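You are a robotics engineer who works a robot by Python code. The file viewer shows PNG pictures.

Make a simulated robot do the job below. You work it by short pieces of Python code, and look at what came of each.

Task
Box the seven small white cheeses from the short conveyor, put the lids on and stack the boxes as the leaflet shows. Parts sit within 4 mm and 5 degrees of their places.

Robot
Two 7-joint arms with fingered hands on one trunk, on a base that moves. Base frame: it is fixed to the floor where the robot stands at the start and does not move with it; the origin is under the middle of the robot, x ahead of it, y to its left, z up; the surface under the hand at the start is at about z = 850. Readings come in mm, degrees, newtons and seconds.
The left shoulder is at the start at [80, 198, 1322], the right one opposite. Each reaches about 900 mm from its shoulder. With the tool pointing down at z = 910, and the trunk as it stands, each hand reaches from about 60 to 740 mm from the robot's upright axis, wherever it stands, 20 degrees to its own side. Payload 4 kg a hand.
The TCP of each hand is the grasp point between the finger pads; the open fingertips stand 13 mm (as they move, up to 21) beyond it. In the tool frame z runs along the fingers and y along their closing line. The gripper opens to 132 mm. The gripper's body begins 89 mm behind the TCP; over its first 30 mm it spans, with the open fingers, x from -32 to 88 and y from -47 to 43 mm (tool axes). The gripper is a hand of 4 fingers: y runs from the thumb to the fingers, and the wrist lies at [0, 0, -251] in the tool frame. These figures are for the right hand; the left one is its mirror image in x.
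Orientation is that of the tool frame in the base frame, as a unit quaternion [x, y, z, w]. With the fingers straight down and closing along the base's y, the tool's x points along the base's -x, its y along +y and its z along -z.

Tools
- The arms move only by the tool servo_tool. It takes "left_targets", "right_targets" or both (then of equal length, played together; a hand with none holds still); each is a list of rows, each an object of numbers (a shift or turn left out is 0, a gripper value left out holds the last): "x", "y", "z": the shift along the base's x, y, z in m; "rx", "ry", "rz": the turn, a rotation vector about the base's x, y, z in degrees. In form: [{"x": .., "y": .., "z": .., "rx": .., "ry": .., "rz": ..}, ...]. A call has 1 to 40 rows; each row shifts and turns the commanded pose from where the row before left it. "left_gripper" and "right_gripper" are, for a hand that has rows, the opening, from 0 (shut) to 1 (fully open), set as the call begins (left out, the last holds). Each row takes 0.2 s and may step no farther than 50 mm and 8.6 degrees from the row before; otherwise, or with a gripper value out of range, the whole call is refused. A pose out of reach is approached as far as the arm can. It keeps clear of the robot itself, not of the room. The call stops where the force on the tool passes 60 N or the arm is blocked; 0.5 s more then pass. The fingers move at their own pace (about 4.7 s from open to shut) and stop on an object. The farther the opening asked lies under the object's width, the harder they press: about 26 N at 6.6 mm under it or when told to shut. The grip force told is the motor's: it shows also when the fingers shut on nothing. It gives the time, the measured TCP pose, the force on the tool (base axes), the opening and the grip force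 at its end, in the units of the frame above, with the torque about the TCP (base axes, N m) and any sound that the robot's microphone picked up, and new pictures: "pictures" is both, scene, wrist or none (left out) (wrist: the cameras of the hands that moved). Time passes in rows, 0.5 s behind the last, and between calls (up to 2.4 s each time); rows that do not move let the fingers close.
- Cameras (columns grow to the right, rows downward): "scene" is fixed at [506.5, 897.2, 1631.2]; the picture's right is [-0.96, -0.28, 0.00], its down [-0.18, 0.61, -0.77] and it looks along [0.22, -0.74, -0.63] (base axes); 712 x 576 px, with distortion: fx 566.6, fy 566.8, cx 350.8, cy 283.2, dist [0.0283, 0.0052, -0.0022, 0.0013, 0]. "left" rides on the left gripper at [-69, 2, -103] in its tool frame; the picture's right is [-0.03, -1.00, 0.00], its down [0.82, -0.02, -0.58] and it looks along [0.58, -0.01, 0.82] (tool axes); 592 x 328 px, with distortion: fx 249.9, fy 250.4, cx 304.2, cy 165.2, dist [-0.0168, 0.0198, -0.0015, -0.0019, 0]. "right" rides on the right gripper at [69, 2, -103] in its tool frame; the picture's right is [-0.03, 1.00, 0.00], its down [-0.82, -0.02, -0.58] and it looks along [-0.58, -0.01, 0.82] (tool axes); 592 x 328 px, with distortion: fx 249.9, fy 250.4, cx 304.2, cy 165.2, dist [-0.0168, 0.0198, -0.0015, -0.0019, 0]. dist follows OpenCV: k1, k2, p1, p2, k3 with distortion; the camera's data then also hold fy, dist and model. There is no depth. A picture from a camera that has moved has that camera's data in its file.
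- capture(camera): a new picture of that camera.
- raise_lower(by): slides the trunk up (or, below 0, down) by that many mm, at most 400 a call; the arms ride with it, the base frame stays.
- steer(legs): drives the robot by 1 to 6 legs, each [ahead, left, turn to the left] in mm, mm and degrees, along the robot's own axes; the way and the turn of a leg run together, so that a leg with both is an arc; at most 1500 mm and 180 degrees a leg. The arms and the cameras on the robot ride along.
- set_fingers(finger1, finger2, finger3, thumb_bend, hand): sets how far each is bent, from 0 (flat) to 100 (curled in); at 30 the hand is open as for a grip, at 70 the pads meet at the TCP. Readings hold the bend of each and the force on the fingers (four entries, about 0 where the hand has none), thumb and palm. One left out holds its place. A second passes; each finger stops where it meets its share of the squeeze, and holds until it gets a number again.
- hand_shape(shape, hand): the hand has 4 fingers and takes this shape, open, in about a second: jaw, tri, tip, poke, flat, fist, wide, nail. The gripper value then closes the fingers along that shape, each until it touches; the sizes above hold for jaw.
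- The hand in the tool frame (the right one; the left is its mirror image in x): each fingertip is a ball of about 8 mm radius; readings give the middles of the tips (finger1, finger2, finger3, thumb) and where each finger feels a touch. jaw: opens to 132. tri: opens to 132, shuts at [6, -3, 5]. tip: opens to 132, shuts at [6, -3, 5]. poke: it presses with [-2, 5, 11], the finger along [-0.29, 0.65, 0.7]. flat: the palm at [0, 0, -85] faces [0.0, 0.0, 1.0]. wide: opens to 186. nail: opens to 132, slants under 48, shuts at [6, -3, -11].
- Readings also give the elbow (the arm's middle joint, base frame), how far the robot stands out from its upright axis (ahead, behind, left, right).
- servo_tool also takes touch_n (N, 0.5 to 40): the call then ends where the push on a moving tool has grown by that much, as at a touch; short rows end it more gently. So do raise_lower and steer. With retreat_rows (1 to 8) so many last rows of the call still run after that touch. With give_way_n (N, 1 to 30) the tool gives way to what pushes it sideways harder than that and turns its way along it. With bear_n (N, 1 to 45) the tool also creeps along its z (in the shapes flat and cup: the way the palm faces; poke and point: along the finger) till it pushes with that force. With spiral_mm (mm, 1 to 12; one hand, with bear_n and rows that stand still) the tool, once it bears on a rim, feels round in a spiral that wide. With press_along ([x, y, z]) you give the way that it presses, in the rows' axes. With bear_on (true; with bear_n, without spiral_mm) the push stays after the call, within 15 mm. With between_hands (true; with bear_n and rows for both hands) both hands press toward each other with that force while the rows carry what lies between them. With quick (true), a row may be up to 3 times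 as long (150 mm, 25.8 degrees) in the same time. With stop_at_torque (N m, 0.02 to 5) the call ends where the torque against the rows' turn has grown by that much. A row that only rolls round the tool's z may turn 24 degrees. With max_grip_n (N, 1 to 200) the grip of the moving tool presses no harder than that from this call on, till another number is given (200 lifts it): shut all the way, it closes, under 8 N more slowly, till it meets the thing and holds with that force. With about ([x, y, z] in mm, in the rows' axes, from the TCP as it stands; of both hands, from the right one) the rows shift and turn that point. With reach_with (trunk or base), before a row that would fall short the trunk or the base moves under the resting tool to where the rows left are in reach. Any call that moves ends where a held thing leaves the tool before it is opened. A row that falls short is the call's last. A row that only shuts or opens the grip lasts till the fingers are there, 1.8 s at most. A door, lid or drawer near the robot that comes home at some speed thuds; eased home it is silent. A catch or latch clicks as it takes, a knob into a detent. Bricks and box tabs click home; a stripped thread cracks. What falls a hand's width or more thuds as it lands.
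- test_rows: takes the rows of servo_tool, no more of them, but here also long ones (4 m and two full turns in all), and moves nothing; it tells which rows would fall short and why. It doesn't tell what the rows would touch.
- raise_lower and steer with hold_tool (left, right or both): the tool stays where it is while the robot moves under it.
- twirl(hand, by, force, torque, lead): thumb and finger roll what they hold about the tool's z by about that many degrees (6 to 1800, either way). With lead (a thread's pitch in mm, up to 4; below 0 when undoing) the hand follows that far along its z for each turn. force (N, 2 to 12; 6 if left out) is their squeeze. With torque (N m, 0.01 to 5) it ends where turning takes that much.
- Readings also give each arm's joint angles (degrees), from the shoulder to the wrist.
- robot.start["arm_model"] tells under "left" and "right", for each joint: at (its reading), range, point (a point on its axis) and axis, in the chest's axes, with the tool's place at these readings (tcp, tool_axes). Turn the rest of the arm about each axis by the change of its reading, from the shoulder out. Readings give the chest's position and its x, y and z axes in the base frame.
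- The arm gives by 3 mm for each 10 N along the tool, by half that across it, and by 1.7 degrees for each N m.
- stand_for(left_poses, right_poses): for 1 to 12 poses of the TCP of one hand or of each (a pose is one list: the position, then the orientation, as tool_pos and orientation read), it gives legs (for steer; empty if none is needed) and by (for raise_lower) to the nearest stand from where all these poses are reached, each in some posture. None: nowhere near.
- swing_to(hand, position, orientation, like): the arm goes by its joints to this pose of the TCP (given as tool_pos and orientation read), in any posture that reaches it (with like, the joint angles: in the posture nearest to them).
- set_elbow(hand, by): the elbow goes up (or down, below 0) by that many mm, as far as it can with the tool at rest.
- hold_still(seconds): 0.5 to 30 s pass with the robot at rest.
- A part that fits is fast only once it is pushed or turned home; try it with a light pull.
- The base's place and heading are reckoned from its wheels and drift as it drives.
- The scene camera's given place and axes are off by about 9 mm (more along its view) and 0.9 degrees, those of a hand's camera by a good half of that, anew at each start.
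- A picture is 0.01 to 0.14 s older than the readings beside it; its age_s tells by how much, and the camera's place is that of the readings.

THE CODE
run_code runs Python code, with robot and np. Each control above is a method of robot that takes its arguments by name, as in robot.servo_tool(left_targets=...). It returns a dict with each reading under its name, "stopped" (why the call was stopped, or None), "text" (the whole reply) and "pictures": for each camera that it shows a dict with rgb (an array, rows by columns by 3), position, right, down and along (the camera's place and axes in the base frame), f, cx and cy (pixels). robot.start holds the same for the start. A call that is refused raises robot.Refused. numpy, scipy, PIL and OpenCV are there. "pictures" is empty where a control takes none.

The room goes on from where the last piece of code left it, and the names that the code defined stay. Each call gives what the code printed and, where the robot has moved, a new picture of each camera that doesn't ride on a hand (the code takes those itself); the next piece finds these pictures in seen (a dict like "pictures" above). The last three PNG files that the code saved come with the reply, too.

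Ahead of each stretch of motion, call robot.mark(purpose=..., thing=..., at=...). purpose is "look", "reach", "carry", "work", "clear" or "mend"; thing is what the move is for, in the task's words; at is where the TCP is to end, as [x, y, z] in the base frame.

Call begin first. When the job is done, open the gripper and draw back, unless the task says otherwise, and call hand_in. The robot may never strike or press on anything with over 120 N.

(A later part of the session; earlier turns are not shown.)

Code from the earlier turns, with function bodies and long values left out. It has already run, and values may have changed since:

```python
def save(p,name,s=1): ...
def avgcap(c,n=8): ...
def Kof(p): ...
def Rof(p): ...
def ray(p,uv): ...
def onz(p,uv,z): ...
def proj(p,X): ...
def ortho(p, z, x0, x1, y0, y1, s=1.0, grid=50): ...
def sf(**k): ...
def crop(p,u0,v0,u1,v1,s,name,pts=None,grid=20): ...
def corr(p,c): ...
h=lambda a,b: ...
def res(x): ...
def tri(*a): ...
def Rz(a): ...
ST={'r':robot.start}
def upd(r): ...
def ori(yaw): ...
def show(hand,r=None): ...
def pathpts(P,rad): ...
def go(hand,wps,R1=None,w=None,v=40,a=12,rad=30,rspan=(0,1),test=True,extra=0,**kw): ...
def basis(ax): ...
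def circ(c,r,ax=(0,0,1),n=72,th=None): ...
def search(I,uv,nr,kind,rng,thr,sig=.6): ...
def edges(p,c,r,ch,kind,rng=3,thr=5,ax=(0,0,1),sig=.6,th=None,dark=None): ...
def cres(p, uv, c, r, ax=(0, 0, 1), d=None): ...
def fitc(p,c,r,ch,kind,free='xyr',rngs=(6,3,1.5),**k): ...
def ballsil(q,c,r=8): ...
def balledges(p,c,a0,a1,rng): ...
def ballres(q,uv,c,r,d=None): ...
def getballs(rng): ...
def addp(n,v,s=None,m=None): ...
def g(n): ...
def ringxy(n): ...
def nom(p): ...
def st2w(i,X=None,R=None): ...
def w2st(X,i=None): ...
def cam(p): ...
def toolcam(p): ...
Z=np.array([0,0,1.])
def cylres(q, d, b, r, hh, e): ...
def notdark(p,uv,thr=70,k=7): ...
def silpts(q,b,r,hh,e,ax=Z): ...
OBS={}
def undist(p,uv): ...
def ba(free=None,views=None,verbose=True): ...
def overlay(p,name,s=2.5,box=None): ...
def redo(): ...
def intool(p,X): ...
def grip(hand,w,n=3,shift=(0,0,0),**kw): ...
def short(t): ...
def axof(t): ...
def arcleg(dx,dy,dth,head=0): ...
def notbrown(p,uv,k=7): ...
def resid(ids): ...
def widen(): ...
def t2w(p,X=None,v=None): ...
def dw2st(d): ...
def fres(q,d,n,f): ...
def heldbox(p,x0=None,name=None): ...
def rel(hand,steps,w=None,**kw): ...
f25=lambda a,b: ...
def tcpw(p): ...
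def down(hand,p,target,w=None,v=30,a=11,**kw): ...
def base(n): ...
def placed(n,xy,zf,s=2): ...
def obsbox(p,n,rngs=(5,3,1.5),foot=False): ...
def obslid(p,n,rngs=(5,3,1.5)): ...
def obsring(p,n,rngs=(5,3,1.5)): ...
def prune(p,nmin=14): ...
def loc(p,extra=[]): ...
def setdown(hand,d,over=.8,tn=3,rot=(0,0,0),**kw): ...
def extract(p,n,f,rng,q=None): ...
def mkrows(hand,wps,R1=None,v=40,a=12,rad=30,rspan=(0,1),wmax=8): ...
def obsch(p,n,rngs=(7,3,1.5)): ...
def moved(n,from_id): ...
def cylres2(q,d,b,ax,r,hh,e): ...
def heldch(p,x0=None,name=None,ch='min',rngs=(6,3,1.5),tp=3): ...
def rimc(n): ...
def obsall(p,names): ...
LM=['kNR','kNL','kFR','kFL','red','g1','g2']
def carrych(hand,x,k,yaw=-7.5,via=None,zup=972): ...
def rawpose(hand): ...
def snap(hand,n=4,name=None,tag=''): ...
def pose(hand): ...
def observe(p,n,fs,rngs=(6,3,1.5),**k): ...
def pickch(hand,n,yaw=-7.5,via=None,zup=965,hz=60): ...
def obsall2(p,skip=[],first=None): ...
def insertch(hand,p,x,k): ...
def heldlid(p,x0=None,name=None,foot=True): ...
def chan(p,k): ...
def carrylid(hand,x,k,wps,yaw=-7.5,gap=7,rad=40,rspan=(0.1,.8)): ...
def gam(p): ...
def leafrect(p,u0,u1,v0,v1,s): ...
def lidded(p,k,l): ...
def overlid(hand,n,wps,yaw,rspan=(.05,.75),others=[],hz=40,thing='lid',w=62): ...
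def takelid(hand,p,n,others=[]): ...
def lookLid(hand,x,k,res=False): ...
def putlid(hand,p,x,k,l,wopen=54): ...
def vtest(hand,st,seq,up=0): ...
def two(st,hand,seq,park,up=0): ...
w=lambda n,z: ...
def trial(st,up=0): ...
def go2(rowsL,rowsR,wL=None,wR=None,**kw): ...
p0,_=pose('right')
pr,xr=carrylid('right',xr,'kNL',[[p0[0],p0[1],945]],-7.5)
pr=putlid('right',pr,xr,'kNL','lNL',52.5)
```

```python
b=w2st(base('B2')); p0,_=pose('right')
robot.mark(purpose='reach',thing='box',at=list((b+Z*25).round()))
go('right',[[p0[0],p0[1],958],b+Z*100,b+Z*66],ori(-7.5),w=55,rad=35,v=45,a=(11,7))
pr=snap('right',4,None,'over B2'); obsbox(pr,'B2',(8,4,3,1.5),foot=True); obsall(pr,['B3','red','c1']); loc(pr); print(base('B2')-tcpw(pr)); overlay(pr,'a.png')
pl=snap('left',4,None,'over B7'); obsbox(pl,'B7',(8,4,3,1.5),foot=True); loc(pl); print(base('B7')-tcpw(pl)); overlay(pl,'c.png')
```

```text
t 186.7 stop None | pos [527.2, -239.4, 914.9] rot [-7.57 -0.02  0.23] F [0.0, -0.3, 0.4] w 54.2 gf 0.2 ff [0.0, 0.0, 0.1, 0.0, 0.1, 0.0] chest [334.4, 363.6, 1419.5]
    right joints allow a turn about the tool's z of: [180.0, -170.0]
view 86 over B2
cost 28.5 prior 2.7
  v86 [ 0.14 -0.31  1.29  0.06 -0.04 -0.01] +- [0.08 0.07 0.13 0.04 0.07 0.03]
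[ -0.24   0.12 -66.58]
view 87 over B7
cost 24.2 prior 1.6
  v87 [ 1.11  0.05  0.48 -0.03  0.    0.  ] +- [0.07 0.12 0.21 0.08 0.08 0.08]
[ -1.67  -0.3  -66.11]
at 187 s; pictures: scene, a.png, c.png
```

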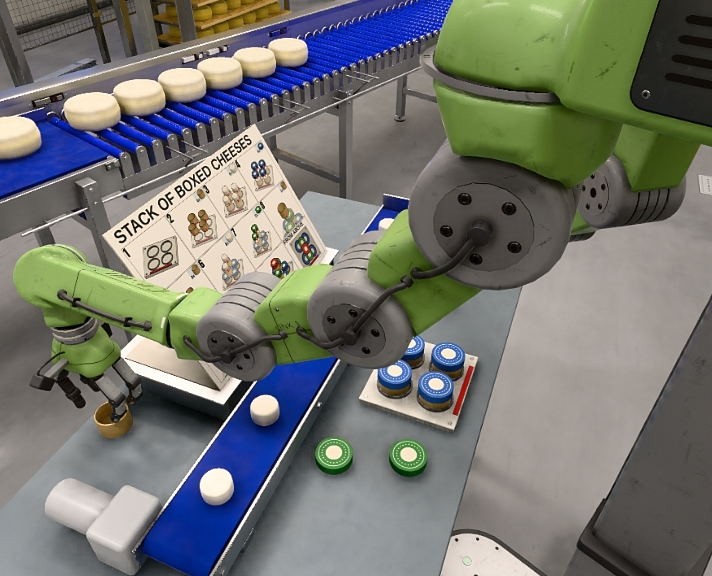

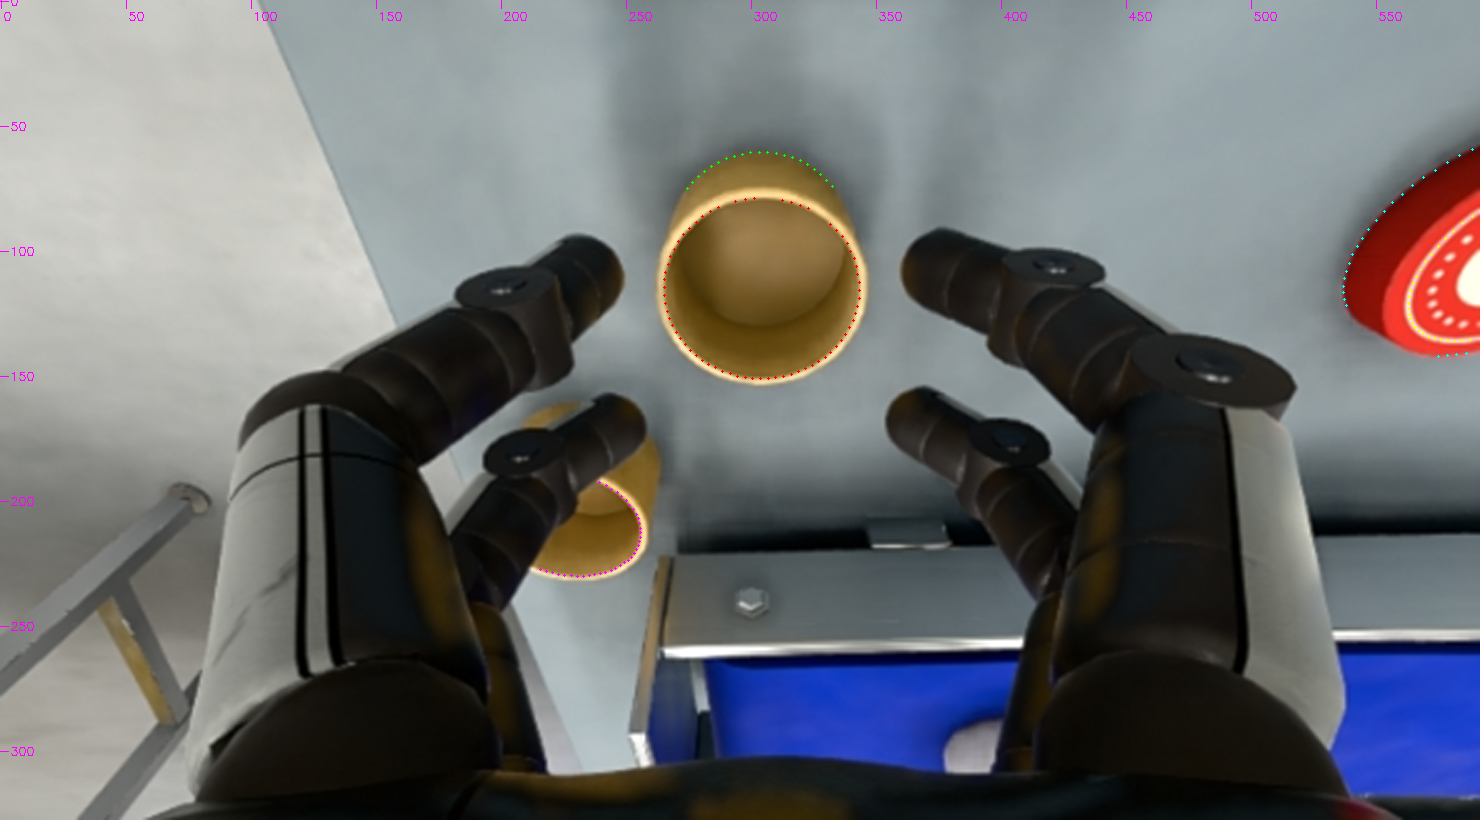

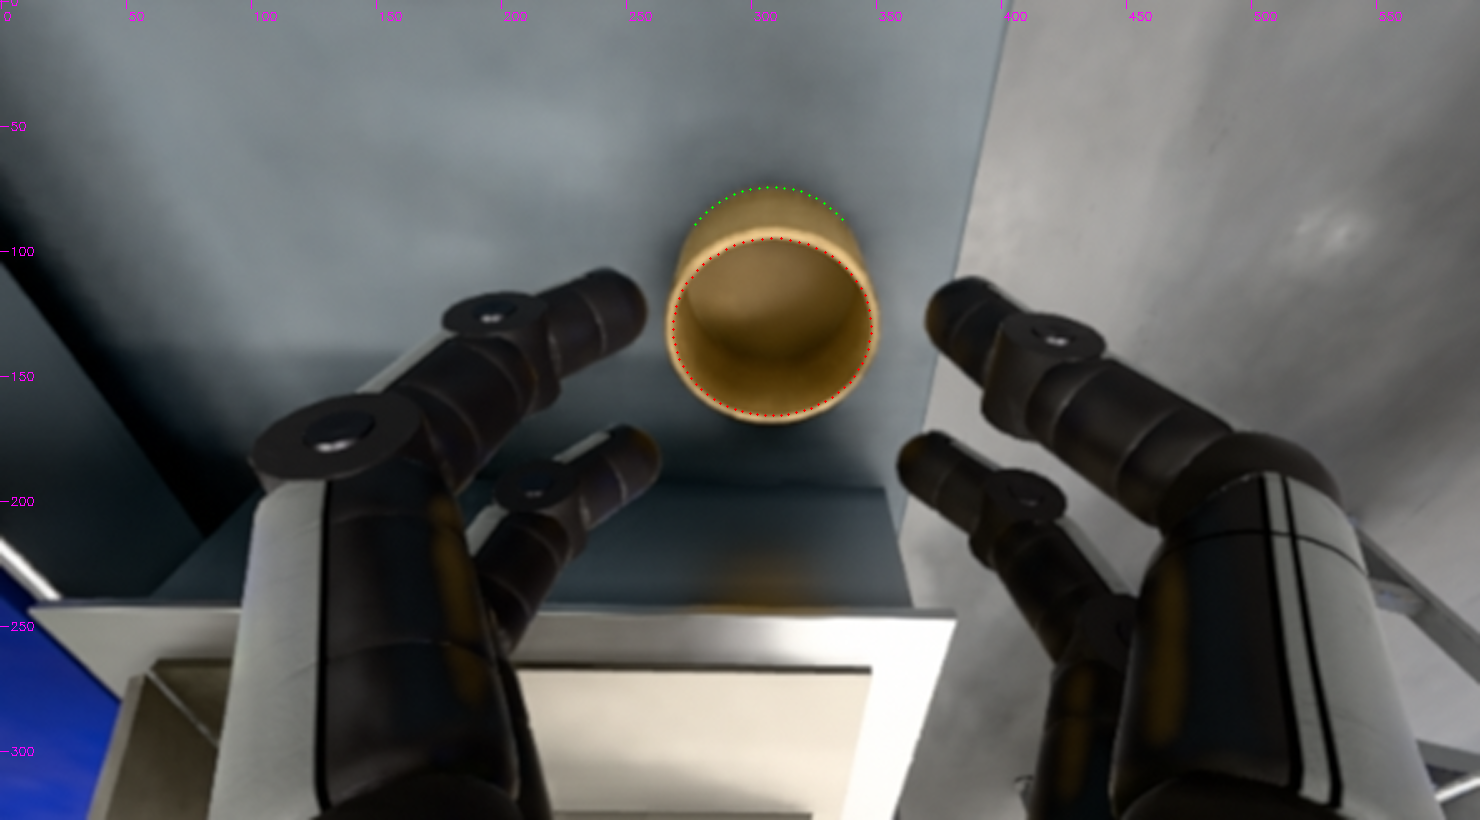

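```python
def takebox(hand,p,n,others=[]):
    robot.mark(purpose='reach',thing='box',at=list((w2st(base(n))+Z*25).round()))
    d=dw2st(base(n)+Z*25.3-tcpw(p))
    rel(hand,[(d[0]*.8,d[1]*.8,d[2]*.25),(0,0,d[2]*.35),(0,0,d[2]*.27),(0,0,d[2]*.13)])
    p=snap(hand,4,None,'around '+n); obsbox(p,n,(6,3,1.5),foot=True); obsall(p,others); loc(p); d=dw2st(base(n)+Z*25-tcpw(p)); print('corr',d); overlay(p,'c.png')
    assert np.linalg.norm(d)<4
    grip(hand,0,4,d*.75,max_grip_n=4)
    p=snap(hand,4,None,n+' held'); x=heldbox(p,None,'b.png')
    assert min(np.array(ST['r'][hand+'_finger forces'])[[0,1,2,4]])>.4
    return x
xl=takebox('left',pl,'B7')
```

```text
t 187.9 stop None | pos [1035.6, 424.6, 875.8] rot [82.46  0.   -0.  ] F [0.0, 1.2, -0.4] w 53.2 gf 0.1 ff [0.1, 0.1, 0.1, 0.0, 0.1, 0.0] chest [333.5, 364.7, 1411.6]
    left joints allow a turn about the tool's z of: [140.0, -200.0]
view 88 around B7
cost 22.0 prior 0.4
  v88 [ 0.1  -0.09 -0.64 -0.01  0.01 -0.  ] +- [0.04 0.09 0.13 0.07 0.08 0.08]
corr [-0.07  0.22  0.08]
t 189.7 stop None | pos [1035.5, 424.5, 875.8] rot [82.46  0.   -0.  ] F [-0.2, 1.0, -0.5] w 37.2 gf 3.9 ff [3.6, 3.2, 3.7, 0.0, 2.8, 0.0] chest [333.4, 364.7, 1411.6]
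    left_mean force: [-0.09, 0.05, 0.09]
    left_touch: [[-16.8, 21.0, 3.8], [14.3, 21.9, 4.6], [16.0, -21.1, 4.5], [-14.5, -20.7, 4.9]]
    right_mean force: [0.3, 0.03, -0.24]
    left joints allow a turn about the tool's z of: [140.0, -200.0]
   tips [[-18.4, 26.4, 5.8], [17.7, 26.1, 4.2], [17.8, -25.9, 5.3], [-19.3, -25.4, 4.8]]
view 89 B7 held
held box [ 0.43  0.12 24.81  0.12 -0.02] n 72 26 rms 0.14
at 190 s; pictures: scene, c.png, b.png
```

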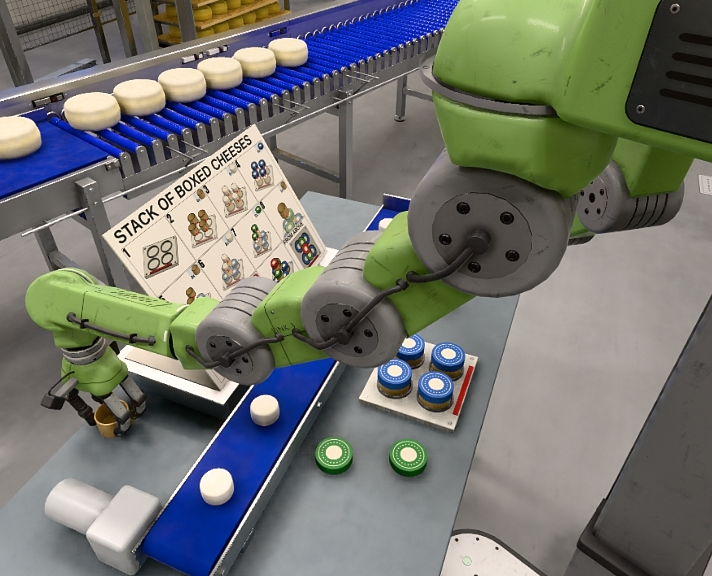

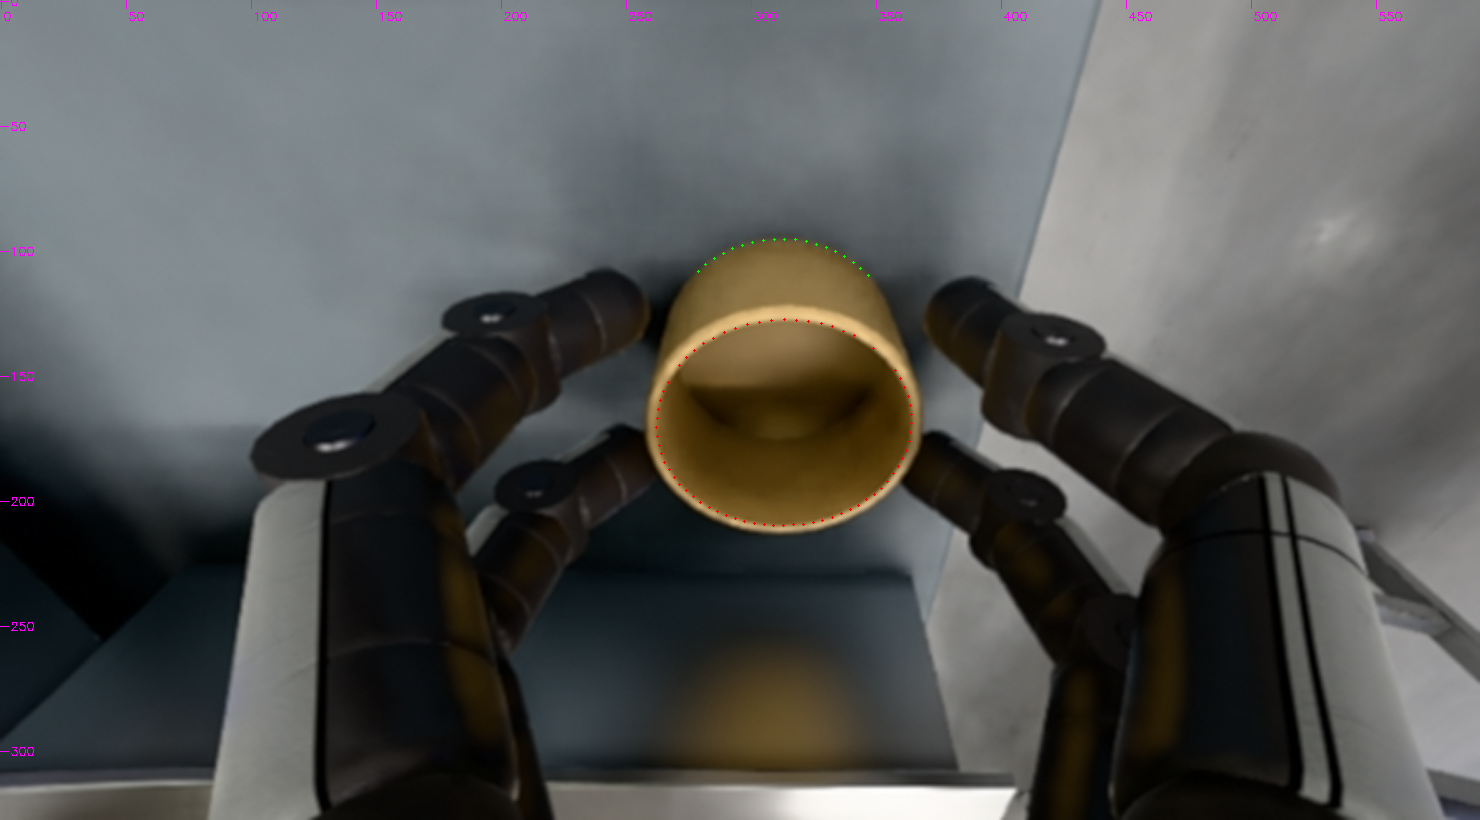

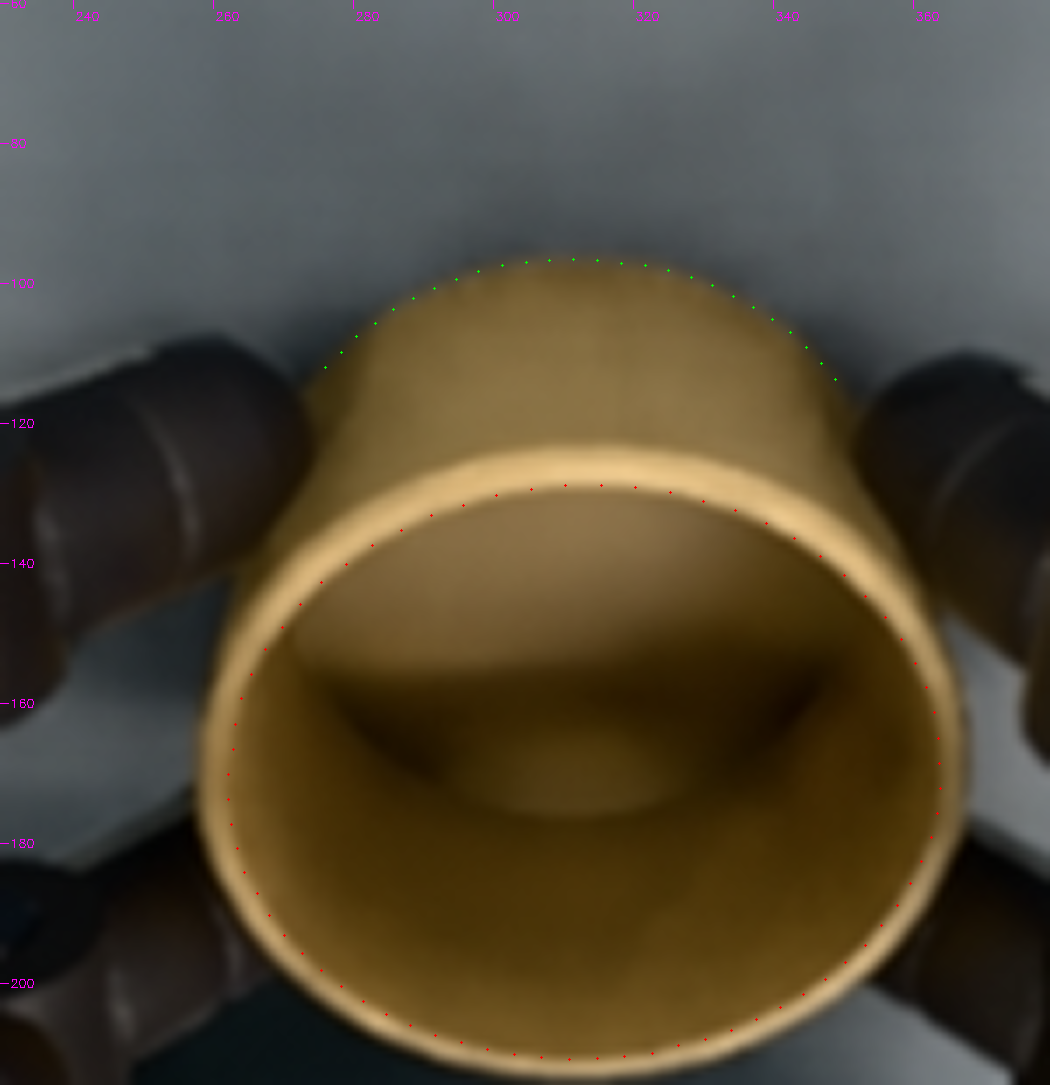

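```python
z2=lambda:g('zq')+g('hb')-g('ov')+g('hl')
print(z2(), ringxy('mF'), (base('lFL')+base('lFR'))/2, ringxy('mN'), (base('lNL')+base('lNR'))/2)
def lookBox(hand,x,tg):
    p=snap(hand,4,None,'box low'); x=heldbox(p,x,'b.png'); obsall2(p)
    print('to go',tg-t2w(p,x[:3]),t2w(p,v=axof(x[3:]))*57.3); overlay(p,'a.png'); return p,x
def carrybox(hand,x,tg,wps,yaw,gap=11,rad=40,rspan=(.1,.8),up=50):
    T=w2st(tg)+Z*gap-ori(yaw).apply(x[:3])
    robot.mark(purpose='carry',thing='box',at=list((T-Z*gap).round()))
    go(hand,wps+[T+Z*up,T],ori(yaw),rad=rad,v=45,a=(11,6),extra=2,rspan=rspan)
    return lookBox(hand,x,tg)
tgF=np.r_[(ringxy('mF')*2+(base('lFL')+base('lFR'))[:2]/2)/3,z2()]
p0,_=pose('left')
pl,xl=carrybox('left',xl,tgF,[[p0[0],p0[1]+6,985],[790,425,992]],82.5,rad=50)
```

```text
899.1016509906432 [596.41 184.91] [597.45 184.96 884.  ] [523.11 194.42] [523.52 194.19 884.  ]
t 195.2 stop None | pos [599.3, 187.9, 933.6] rot [82.46  0.   -0.  ] F [1.1, -0.1, 0.2] w 37.1 gf 4.5 ff [4.1, 3.8, 4.1, 0.1, 3.9, 0.0] chest [330.7, 362.6, 1415.2]
    left_mean force: [-0.16, 0.09, -0.16]
    left_touch: [[-16.1, 21.5, 4.8], [14.5, 22.3, 5.4], [16.0, -20.7, 3.2], [-15.6, -21.2, 5.1]]
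    right_mean force: [-0.14, -0.01, -0.23]
    left joints allow a turn about the tool's z of: [200.0, -180.0]
view 90 box low
held box [ 0.6   0.11 24.68 -0.02  0.65] n 72 25 rms 0.24
  no 90 lNR lout 3
cost 190.8 prior 0.8
cost 190.8 prior 0.8
  v90 [ 0.51  0.39  0.15 -0.03  0.03 -0.02] +- [0.05 0.03 0.09 0.02 0.06 0.02]
to go [ -0.94  -0.35 -10.02] [ 0.09  0.51 57.3 ]
at 195 s; pictures: scene, b.png, a.png
```

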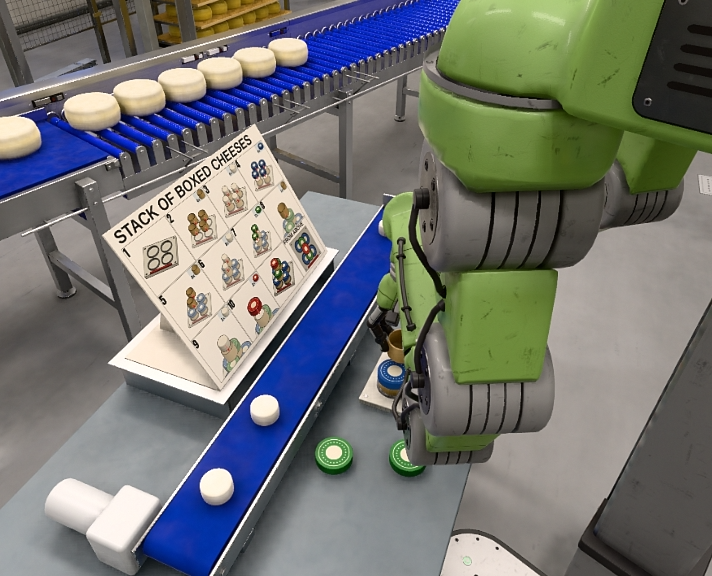

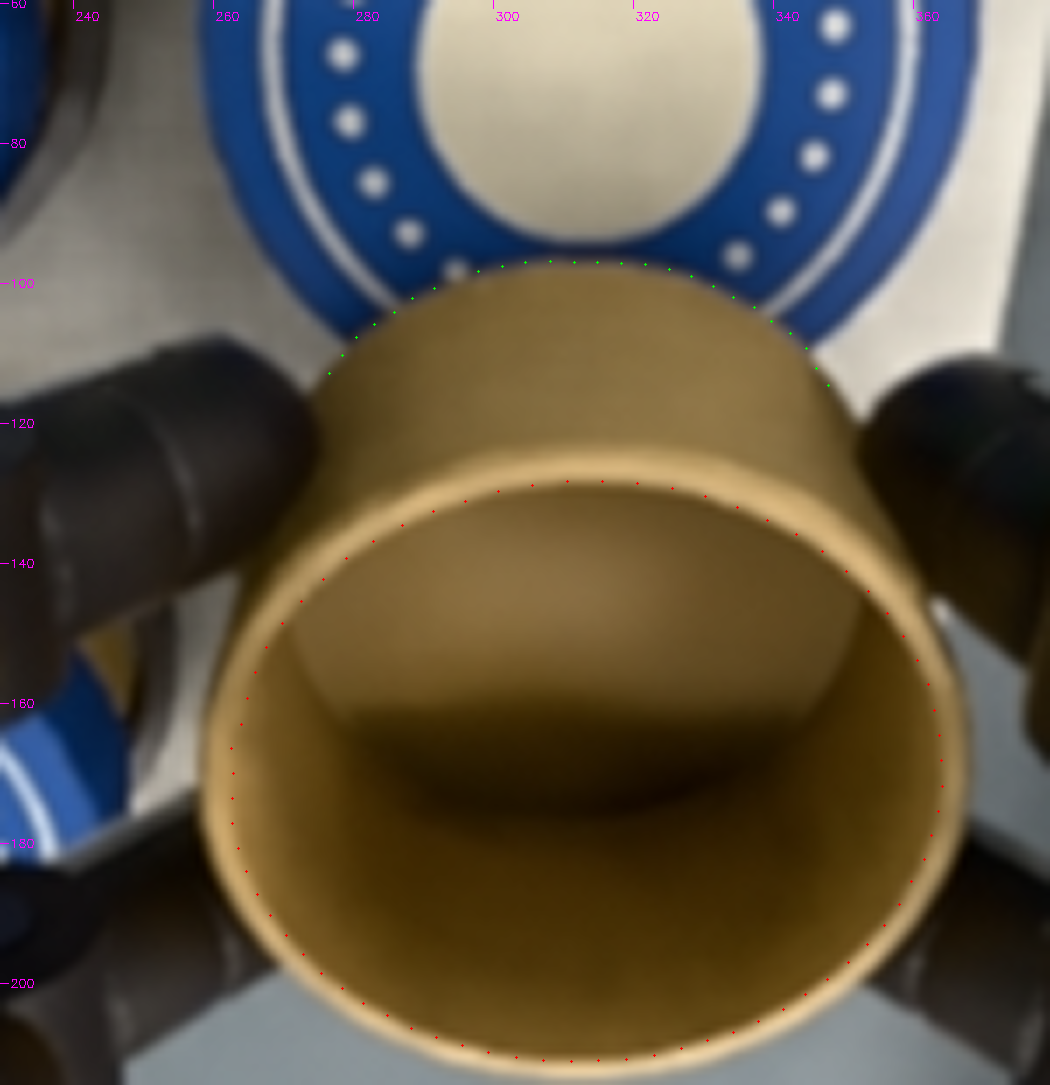

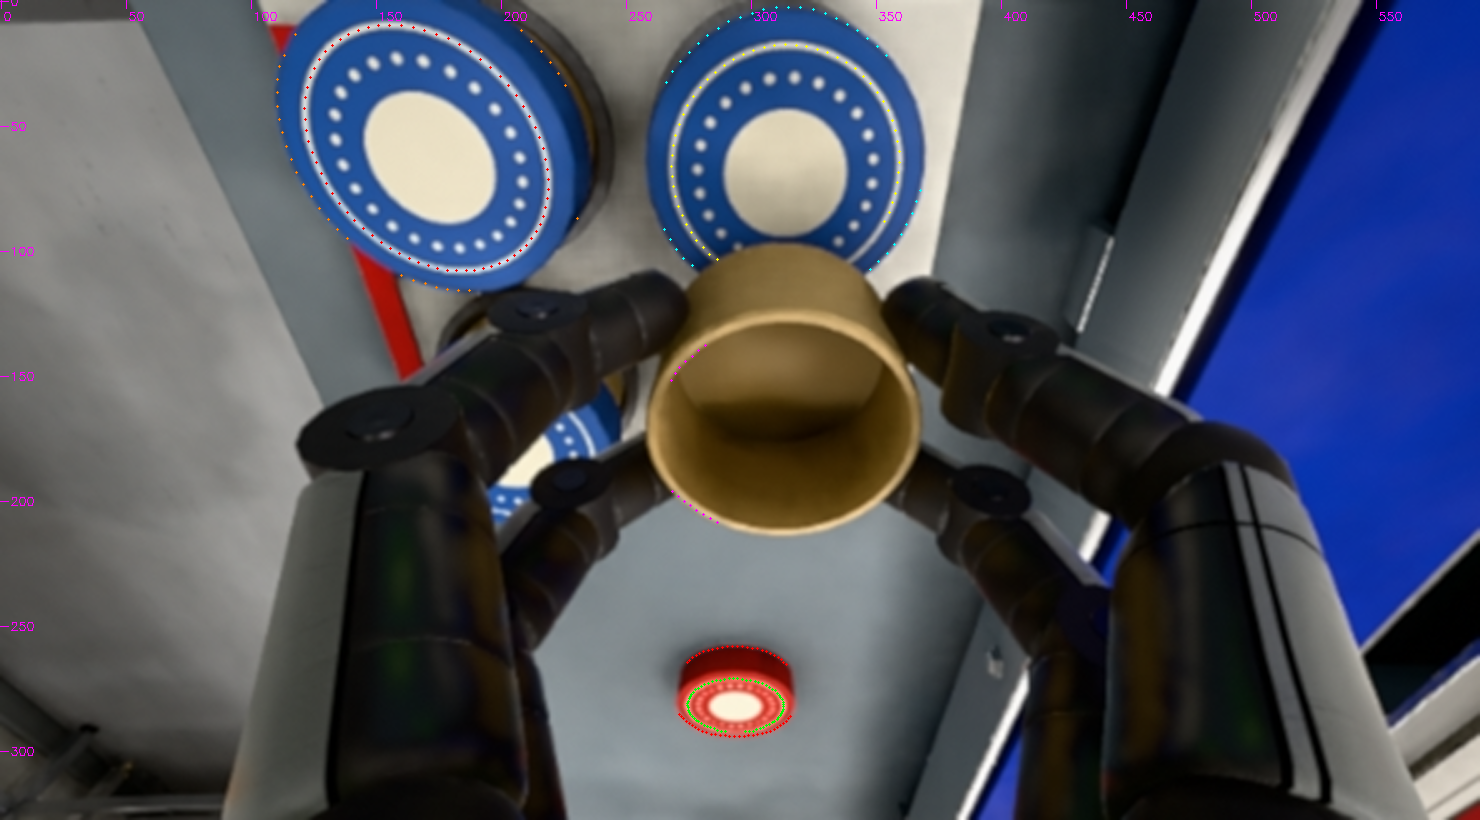

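```python
k=[k for k in OBS if k[0]==pl['id']]; print(k, type(OBS[k[0]]), np.shape(OBS[k[0]]) if not isinstance(OBS[k[0]],tuple) else [np.shape(a) for a in OBS[k[0]]])
```

```text
[(90, 'red', 'lout'), (90, 'red', 'l1'), (90, 'lFR', 'lout'), (90, 'lFL', 'lout'), (90, 'lFL', 'l1'), (90, 'lNL', 'lout'), (90, 'lNL', 'l1')] <class 'tuple'> [(), (56, 2), (56, 3)]
at 195 s; pictures: none, as the robot has not moved
```

```python
HELD={}; UPPER=[]
if '_extract0' not in globals(): _extract0=extract
def occl(p,n):
    C=[]
    h=p.get('hand')
    if h in HELD:
        x,r,hh=HELD[h]; C.append((t2w(p,x[:3]),r,hh))
    for m in UPPER:
        if m!=n and base(m)[2]>base(n)[2]+5 or (m!=n and np.linalg.norm(base(m)[:2]-base(n)[:2])>20):
            C.append((base(m),g('rbo') if m[0]=='k' else g('rlo'),g('hb') if m[0]=='k' else g('hl')))
    return C
def extract(p,n,f,rng,q=None,*a,**k):
    uv=_extract0(p,n,f,rng,q,*a,**k)
    if len(uv)==0: return uv
    q0=cam(p); d=ray(q0,uv); X=q0['position']; ok=np.ones(len(uv),bool)
    ztop=base(n)[2]+(g('hb') if n[0] in 'kB' else g('hc') if n[0]=='c' else g('hl'))
    zlow=base(n)[2] if f in('lout','foot','sil') else ztop
    for c,r,hh in occl(p,n):
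        same=np.linalg.norm(c[:2]-base(n)[:2])<20 and abs(c[2]-base(n)[2])<3
        if same: continue
        for z in np.linspace(c[2],c[2]+hh,8):
            if z<zlow-1: continue
            t=(z-X[2])/d[:,2]; P=X+d*t[:,None]
            ok&=~((np.linalg.norm(P[:,:2]-c[:2],axis=1)<r+2.5)&(t>0))
    return uv[ok]
def drop(p):
    for k in [k for k in OBS if k[0]==p['id']]: OBS.pop(k)
HELD['left']=(xl,g('rbo'),g('hb'))
drop(pl); obsall2(pl); resid([pl['id']]); print(tgF-t2w(pl,xl[:3])); overlay(pl,'a.png')
def lookBox(hand,x,tg):
    p=snap(hand,4,None,'box low'); x=heldbox(p,x,'b.png'); HELD[hand]=(x,g('rbo'),g('hb')); obsall2(p)
    print('to go',tg-t2w(p,x[:3]),t2w(p,v=axof(x[3:]))*57.3); overlay(p,'a.png'); return p,x
```

```text
no 90 lFR lout 0
  no 90 lNR lout 4
cost 45.5 prior 0.7
cost 45.5 prior 0.7
  v90 [ 0.47  0.39  0.18 -0.03  0.01 -0.03] +- [0.06 0.03 0.1  0.02 0.06 0.02]
(90, 'red', 'lout') 56 m -0.22 s 0.18
(90, 'red', 'l1') 68 m 0.02 s 0.08
(90, 'lFL', 'lout') 34 m 0.31 s 0.43
(90, 'lFL', 'l1') 50 m 0.06 s 0.05
(90, 'lNL', 'lout') 31 m -0.23 s 0.19
(90, 'lNL', 'l1') 72 m -0.01 s 0.07
[ -0.91  -0.35 -10.05]
at 195 s; pictures: a.png
```

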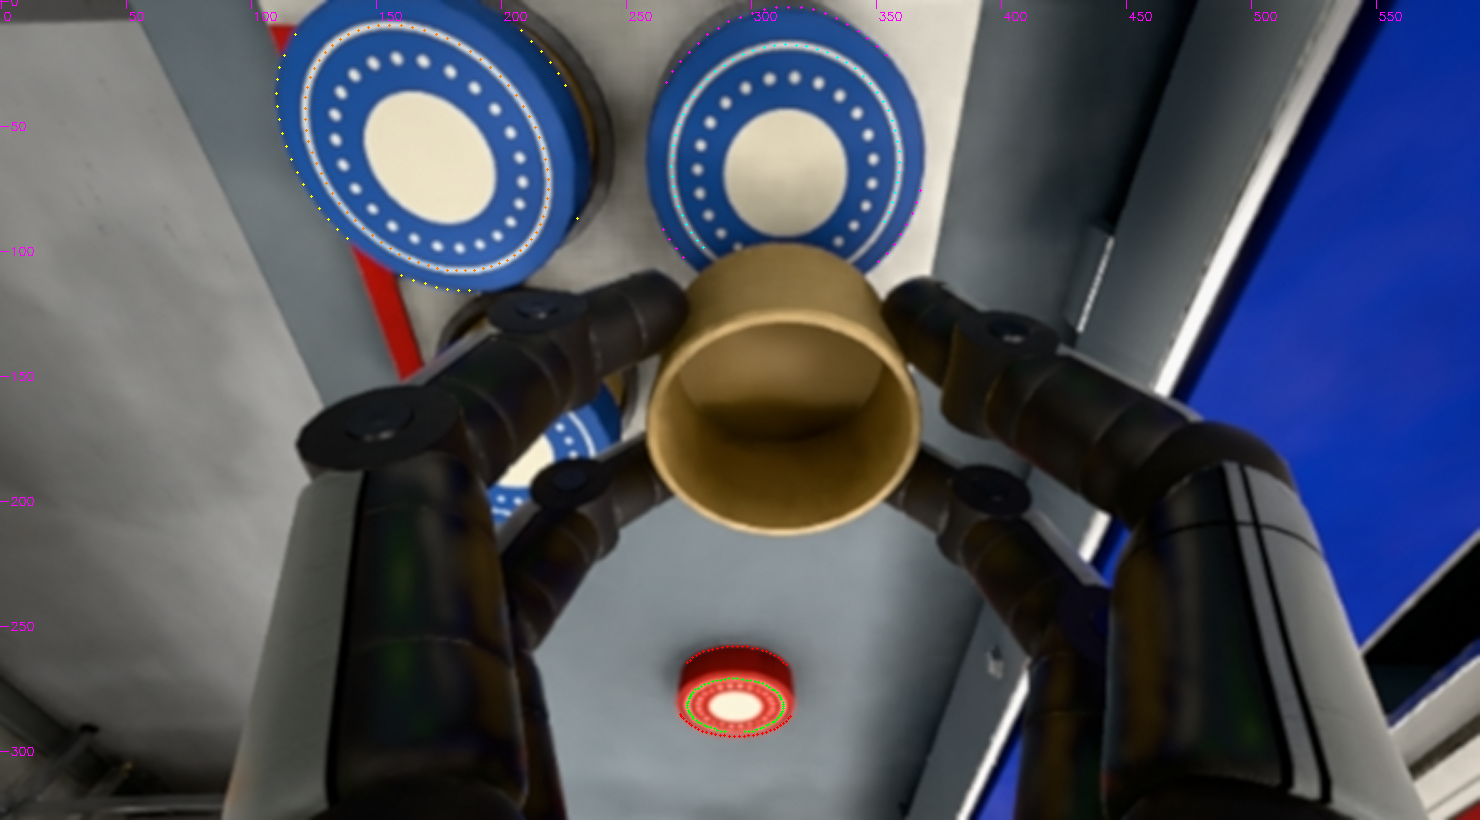

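```python
d=dw2st(tgF-t2w(pl,xl[:3]))
setdown('left',d*[.8,.8,1],over=1.0,tn=2.5)
pl,xl=lookBox('left',xl,tgF)
```

```text
t 196.2 stop None | pos [598.5, 189.0, 923.8] rot [82.46  0.   -0.  ] F [-0.6, 0.6, 1.4] w 37.4 gf 4.3 ff [4.2, 4.0, 4.1, 0.0, 4.1, 0.0] chest [330.6, 362.8, 1415.2]
    left_touch: [[-16.5, 20.7, 5.1], [15.1, 21.8, 5.4], [16.0, -21.2, 4.5], [-14.9, -21.3, 4.9]]
    left joints allow a turn about the tool's z of: [190.0, -170.0]
view 91 box low
held box [ 0.84  0.04 24.81  0.07  0.89] n 72 26 rms 0.23
  no 91 lNR lout 0
cost 54.8 prior 3.7
cost 54.8 prior 3.7
  v91 [ 0.81  0.12  1.66 -0.02 -0.03 -0.03] +- [0.07 0.04 0.09 0.02 0.07 0.02]
to go [ 0.8  -0.66 -0.83] [ 0.02  0.78 57.29]
at 196 s; pictures: scene, b.png, a.png
```

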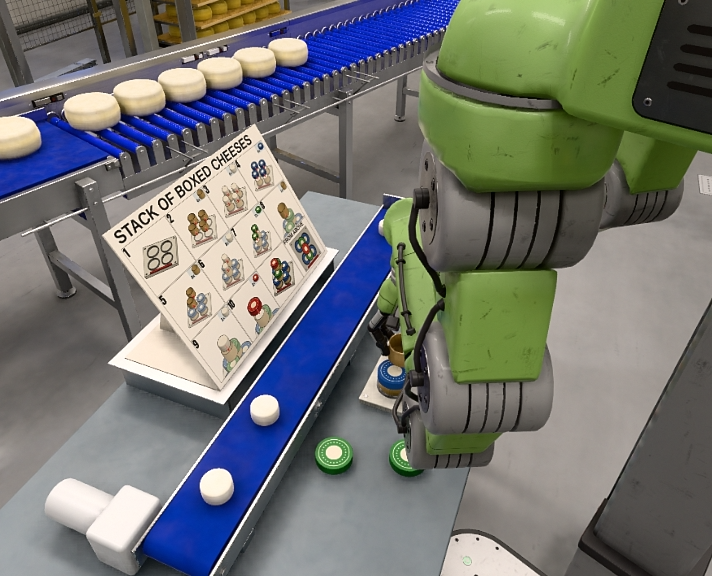

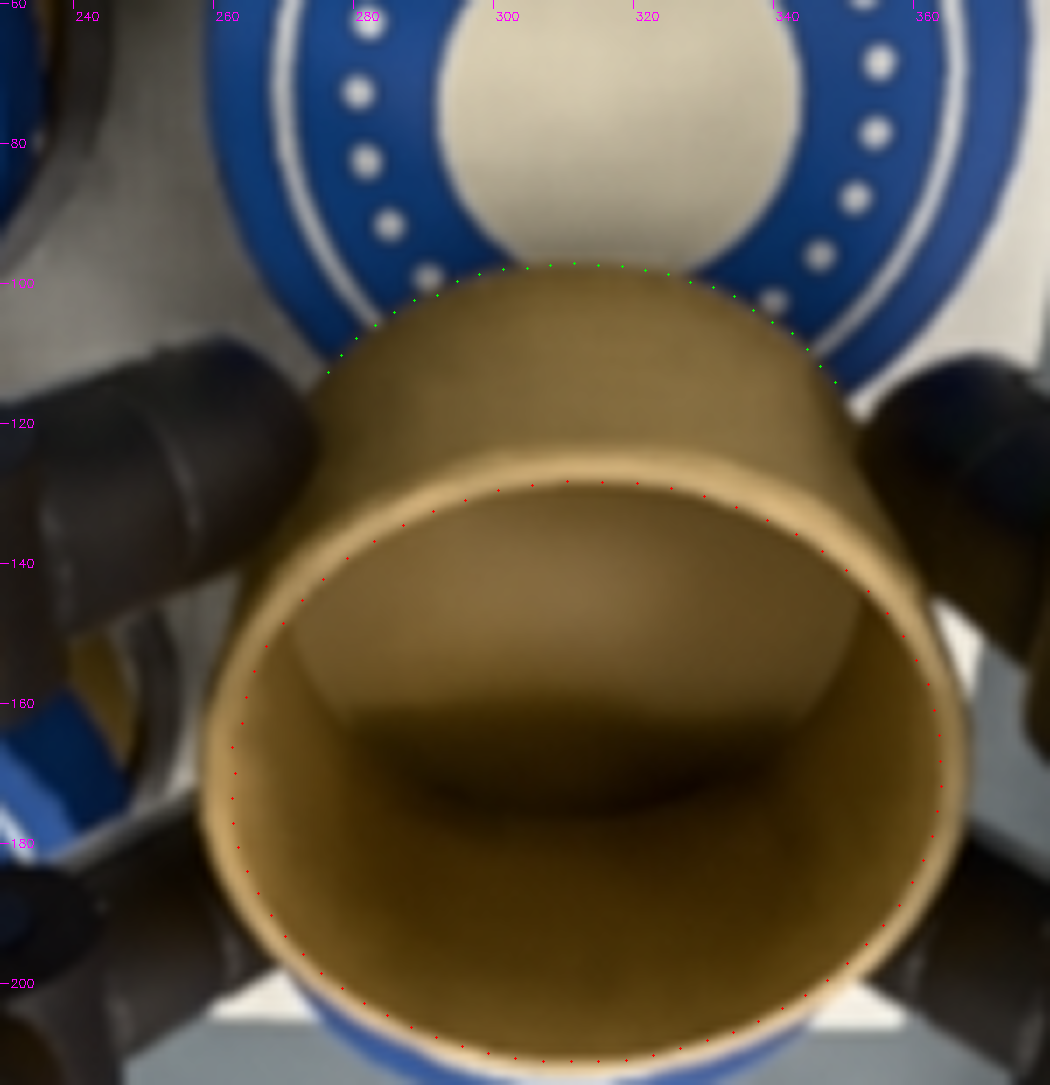

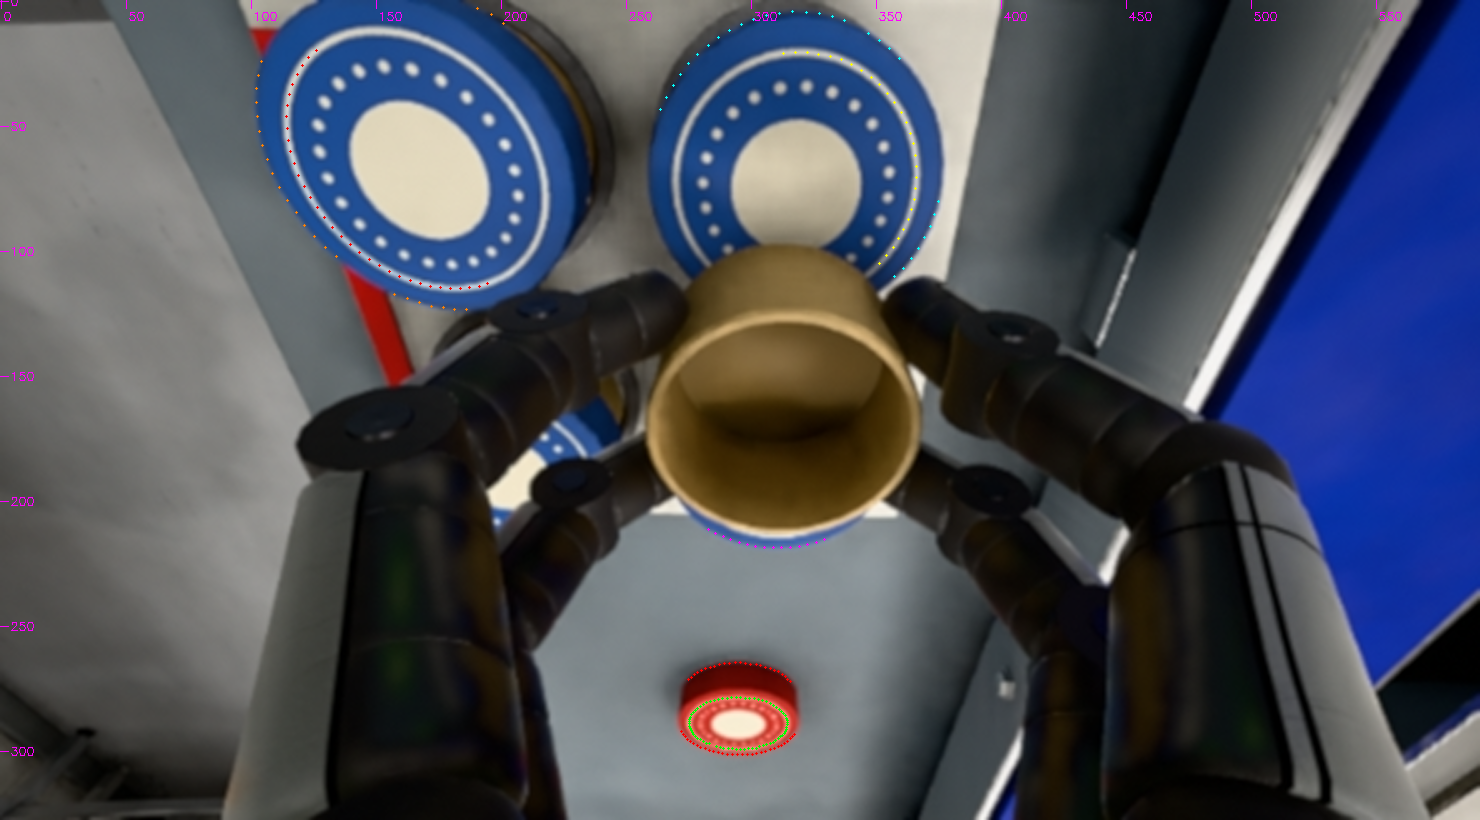

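```python
def relbox(hand,p,x,k,zf,w=48):
    xy=t2w(p,x[:3])[:2]
    robot.mark(purpose='clear',thing='box',at=list(pose(hand)[0].round()))
    rel(hand,[(0,0,0)]*2,w=w); HELD.pop(hand,None)
    placed(k,xy,zf); UPPER.append(k)
    p=snap(hand,4,None,'box released'); obsall2(p); obsall2(p); obsbox(p,k,foot=True); loc(p,[k]); LM.append(k)
    x=heldbox(p,x); print('free fit',t2w(p,x[:3]),t2w(p,v=axof(x[3:]))*57.3); resid([p['id']]); overlay(p,'c.png'); return p
z2=lambda:g('zq')+g('hb')-g('ov')+g('hl')+.2
pl=relbox('left',pl,xl,'kmF',z2); print(base('kmF'),tgF)
```

```text
t 197.8 stop None | pos [598.9, 188.6, 922.3] rot [82.46  0.   -0.  ] F [-0.7, -0.4, -0.1] w 47.5 gf 0.0 ff [0.1, 0.1, 0.0, 0.1, 0.0, 0.0] chest [330.7, 362.7, 1415.2]
    left_mean force: [0.07, 0.01, 0.43]
    right_mean force: [-0.16, 0.0, -0.06]
    left joints allow a turn about the tool's z of: [190.0, -170.0]
view 92 box released
  no 92 lNR lout 0
cost 54.7 prior 1.2
cost 54.7 prior 1.2
  v92 [-0.2   0.09  0.66 -0.04 -0.05  0.  ] +- [0.05 0.03 0.11 0.02 0.06 0.02]
  no 92 lNR lout 0
cost 51.4 prior 1.6
cost 51.4 prior 1.6
  v92 [-0.21  0.1   0.69 -0.04 -0.07  0.  ] +- [0.05 0.03 0.1  0.02 0.06 0.02]
cost 56.9 prior 1.1
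  v92 [-0.2   0.1   0.62 -0.05 -0.04  0.01] +- [0.04 0.03 0.08 0.02 0.06 0.02]
  kmF [596.06 186.  ] +- [0.07 0.08]
held box [ 0.23  0.05 23.92  0.2   0.08] n 72 25 rms 0.26
free fit [596.2  186.12 899.45] [-0.23 -0.03 57.3 ]
(92, 'red', 'lout') 56 m -0.21 s 0.19
(92, 'red', 'l1') 65 m 0.02 s 0.09
(92, 'lFL', 'lout') 30 m 0.12 s 0.66
(92, 'lFL', 'l1') 38 m 0.04 s 0.06
(92, 'lNL', 'lout') 31 m -0.21 s 0.22
(92, 'lNL', 'l1') 72 m 0.01 s 0.08
(92, 'lFR', 'lout') 17 m -0.26 s 0.07
(92, 'kmF', 'rimin') 62 m 0.08 s 0.18
(92, 'kmF', 'foot') 21 m 0.13 s 0.32
[596.06 186.   899.3 ] [596.76 184.92 899.1 ]
at 198 s; pictures: scene, c.png
```

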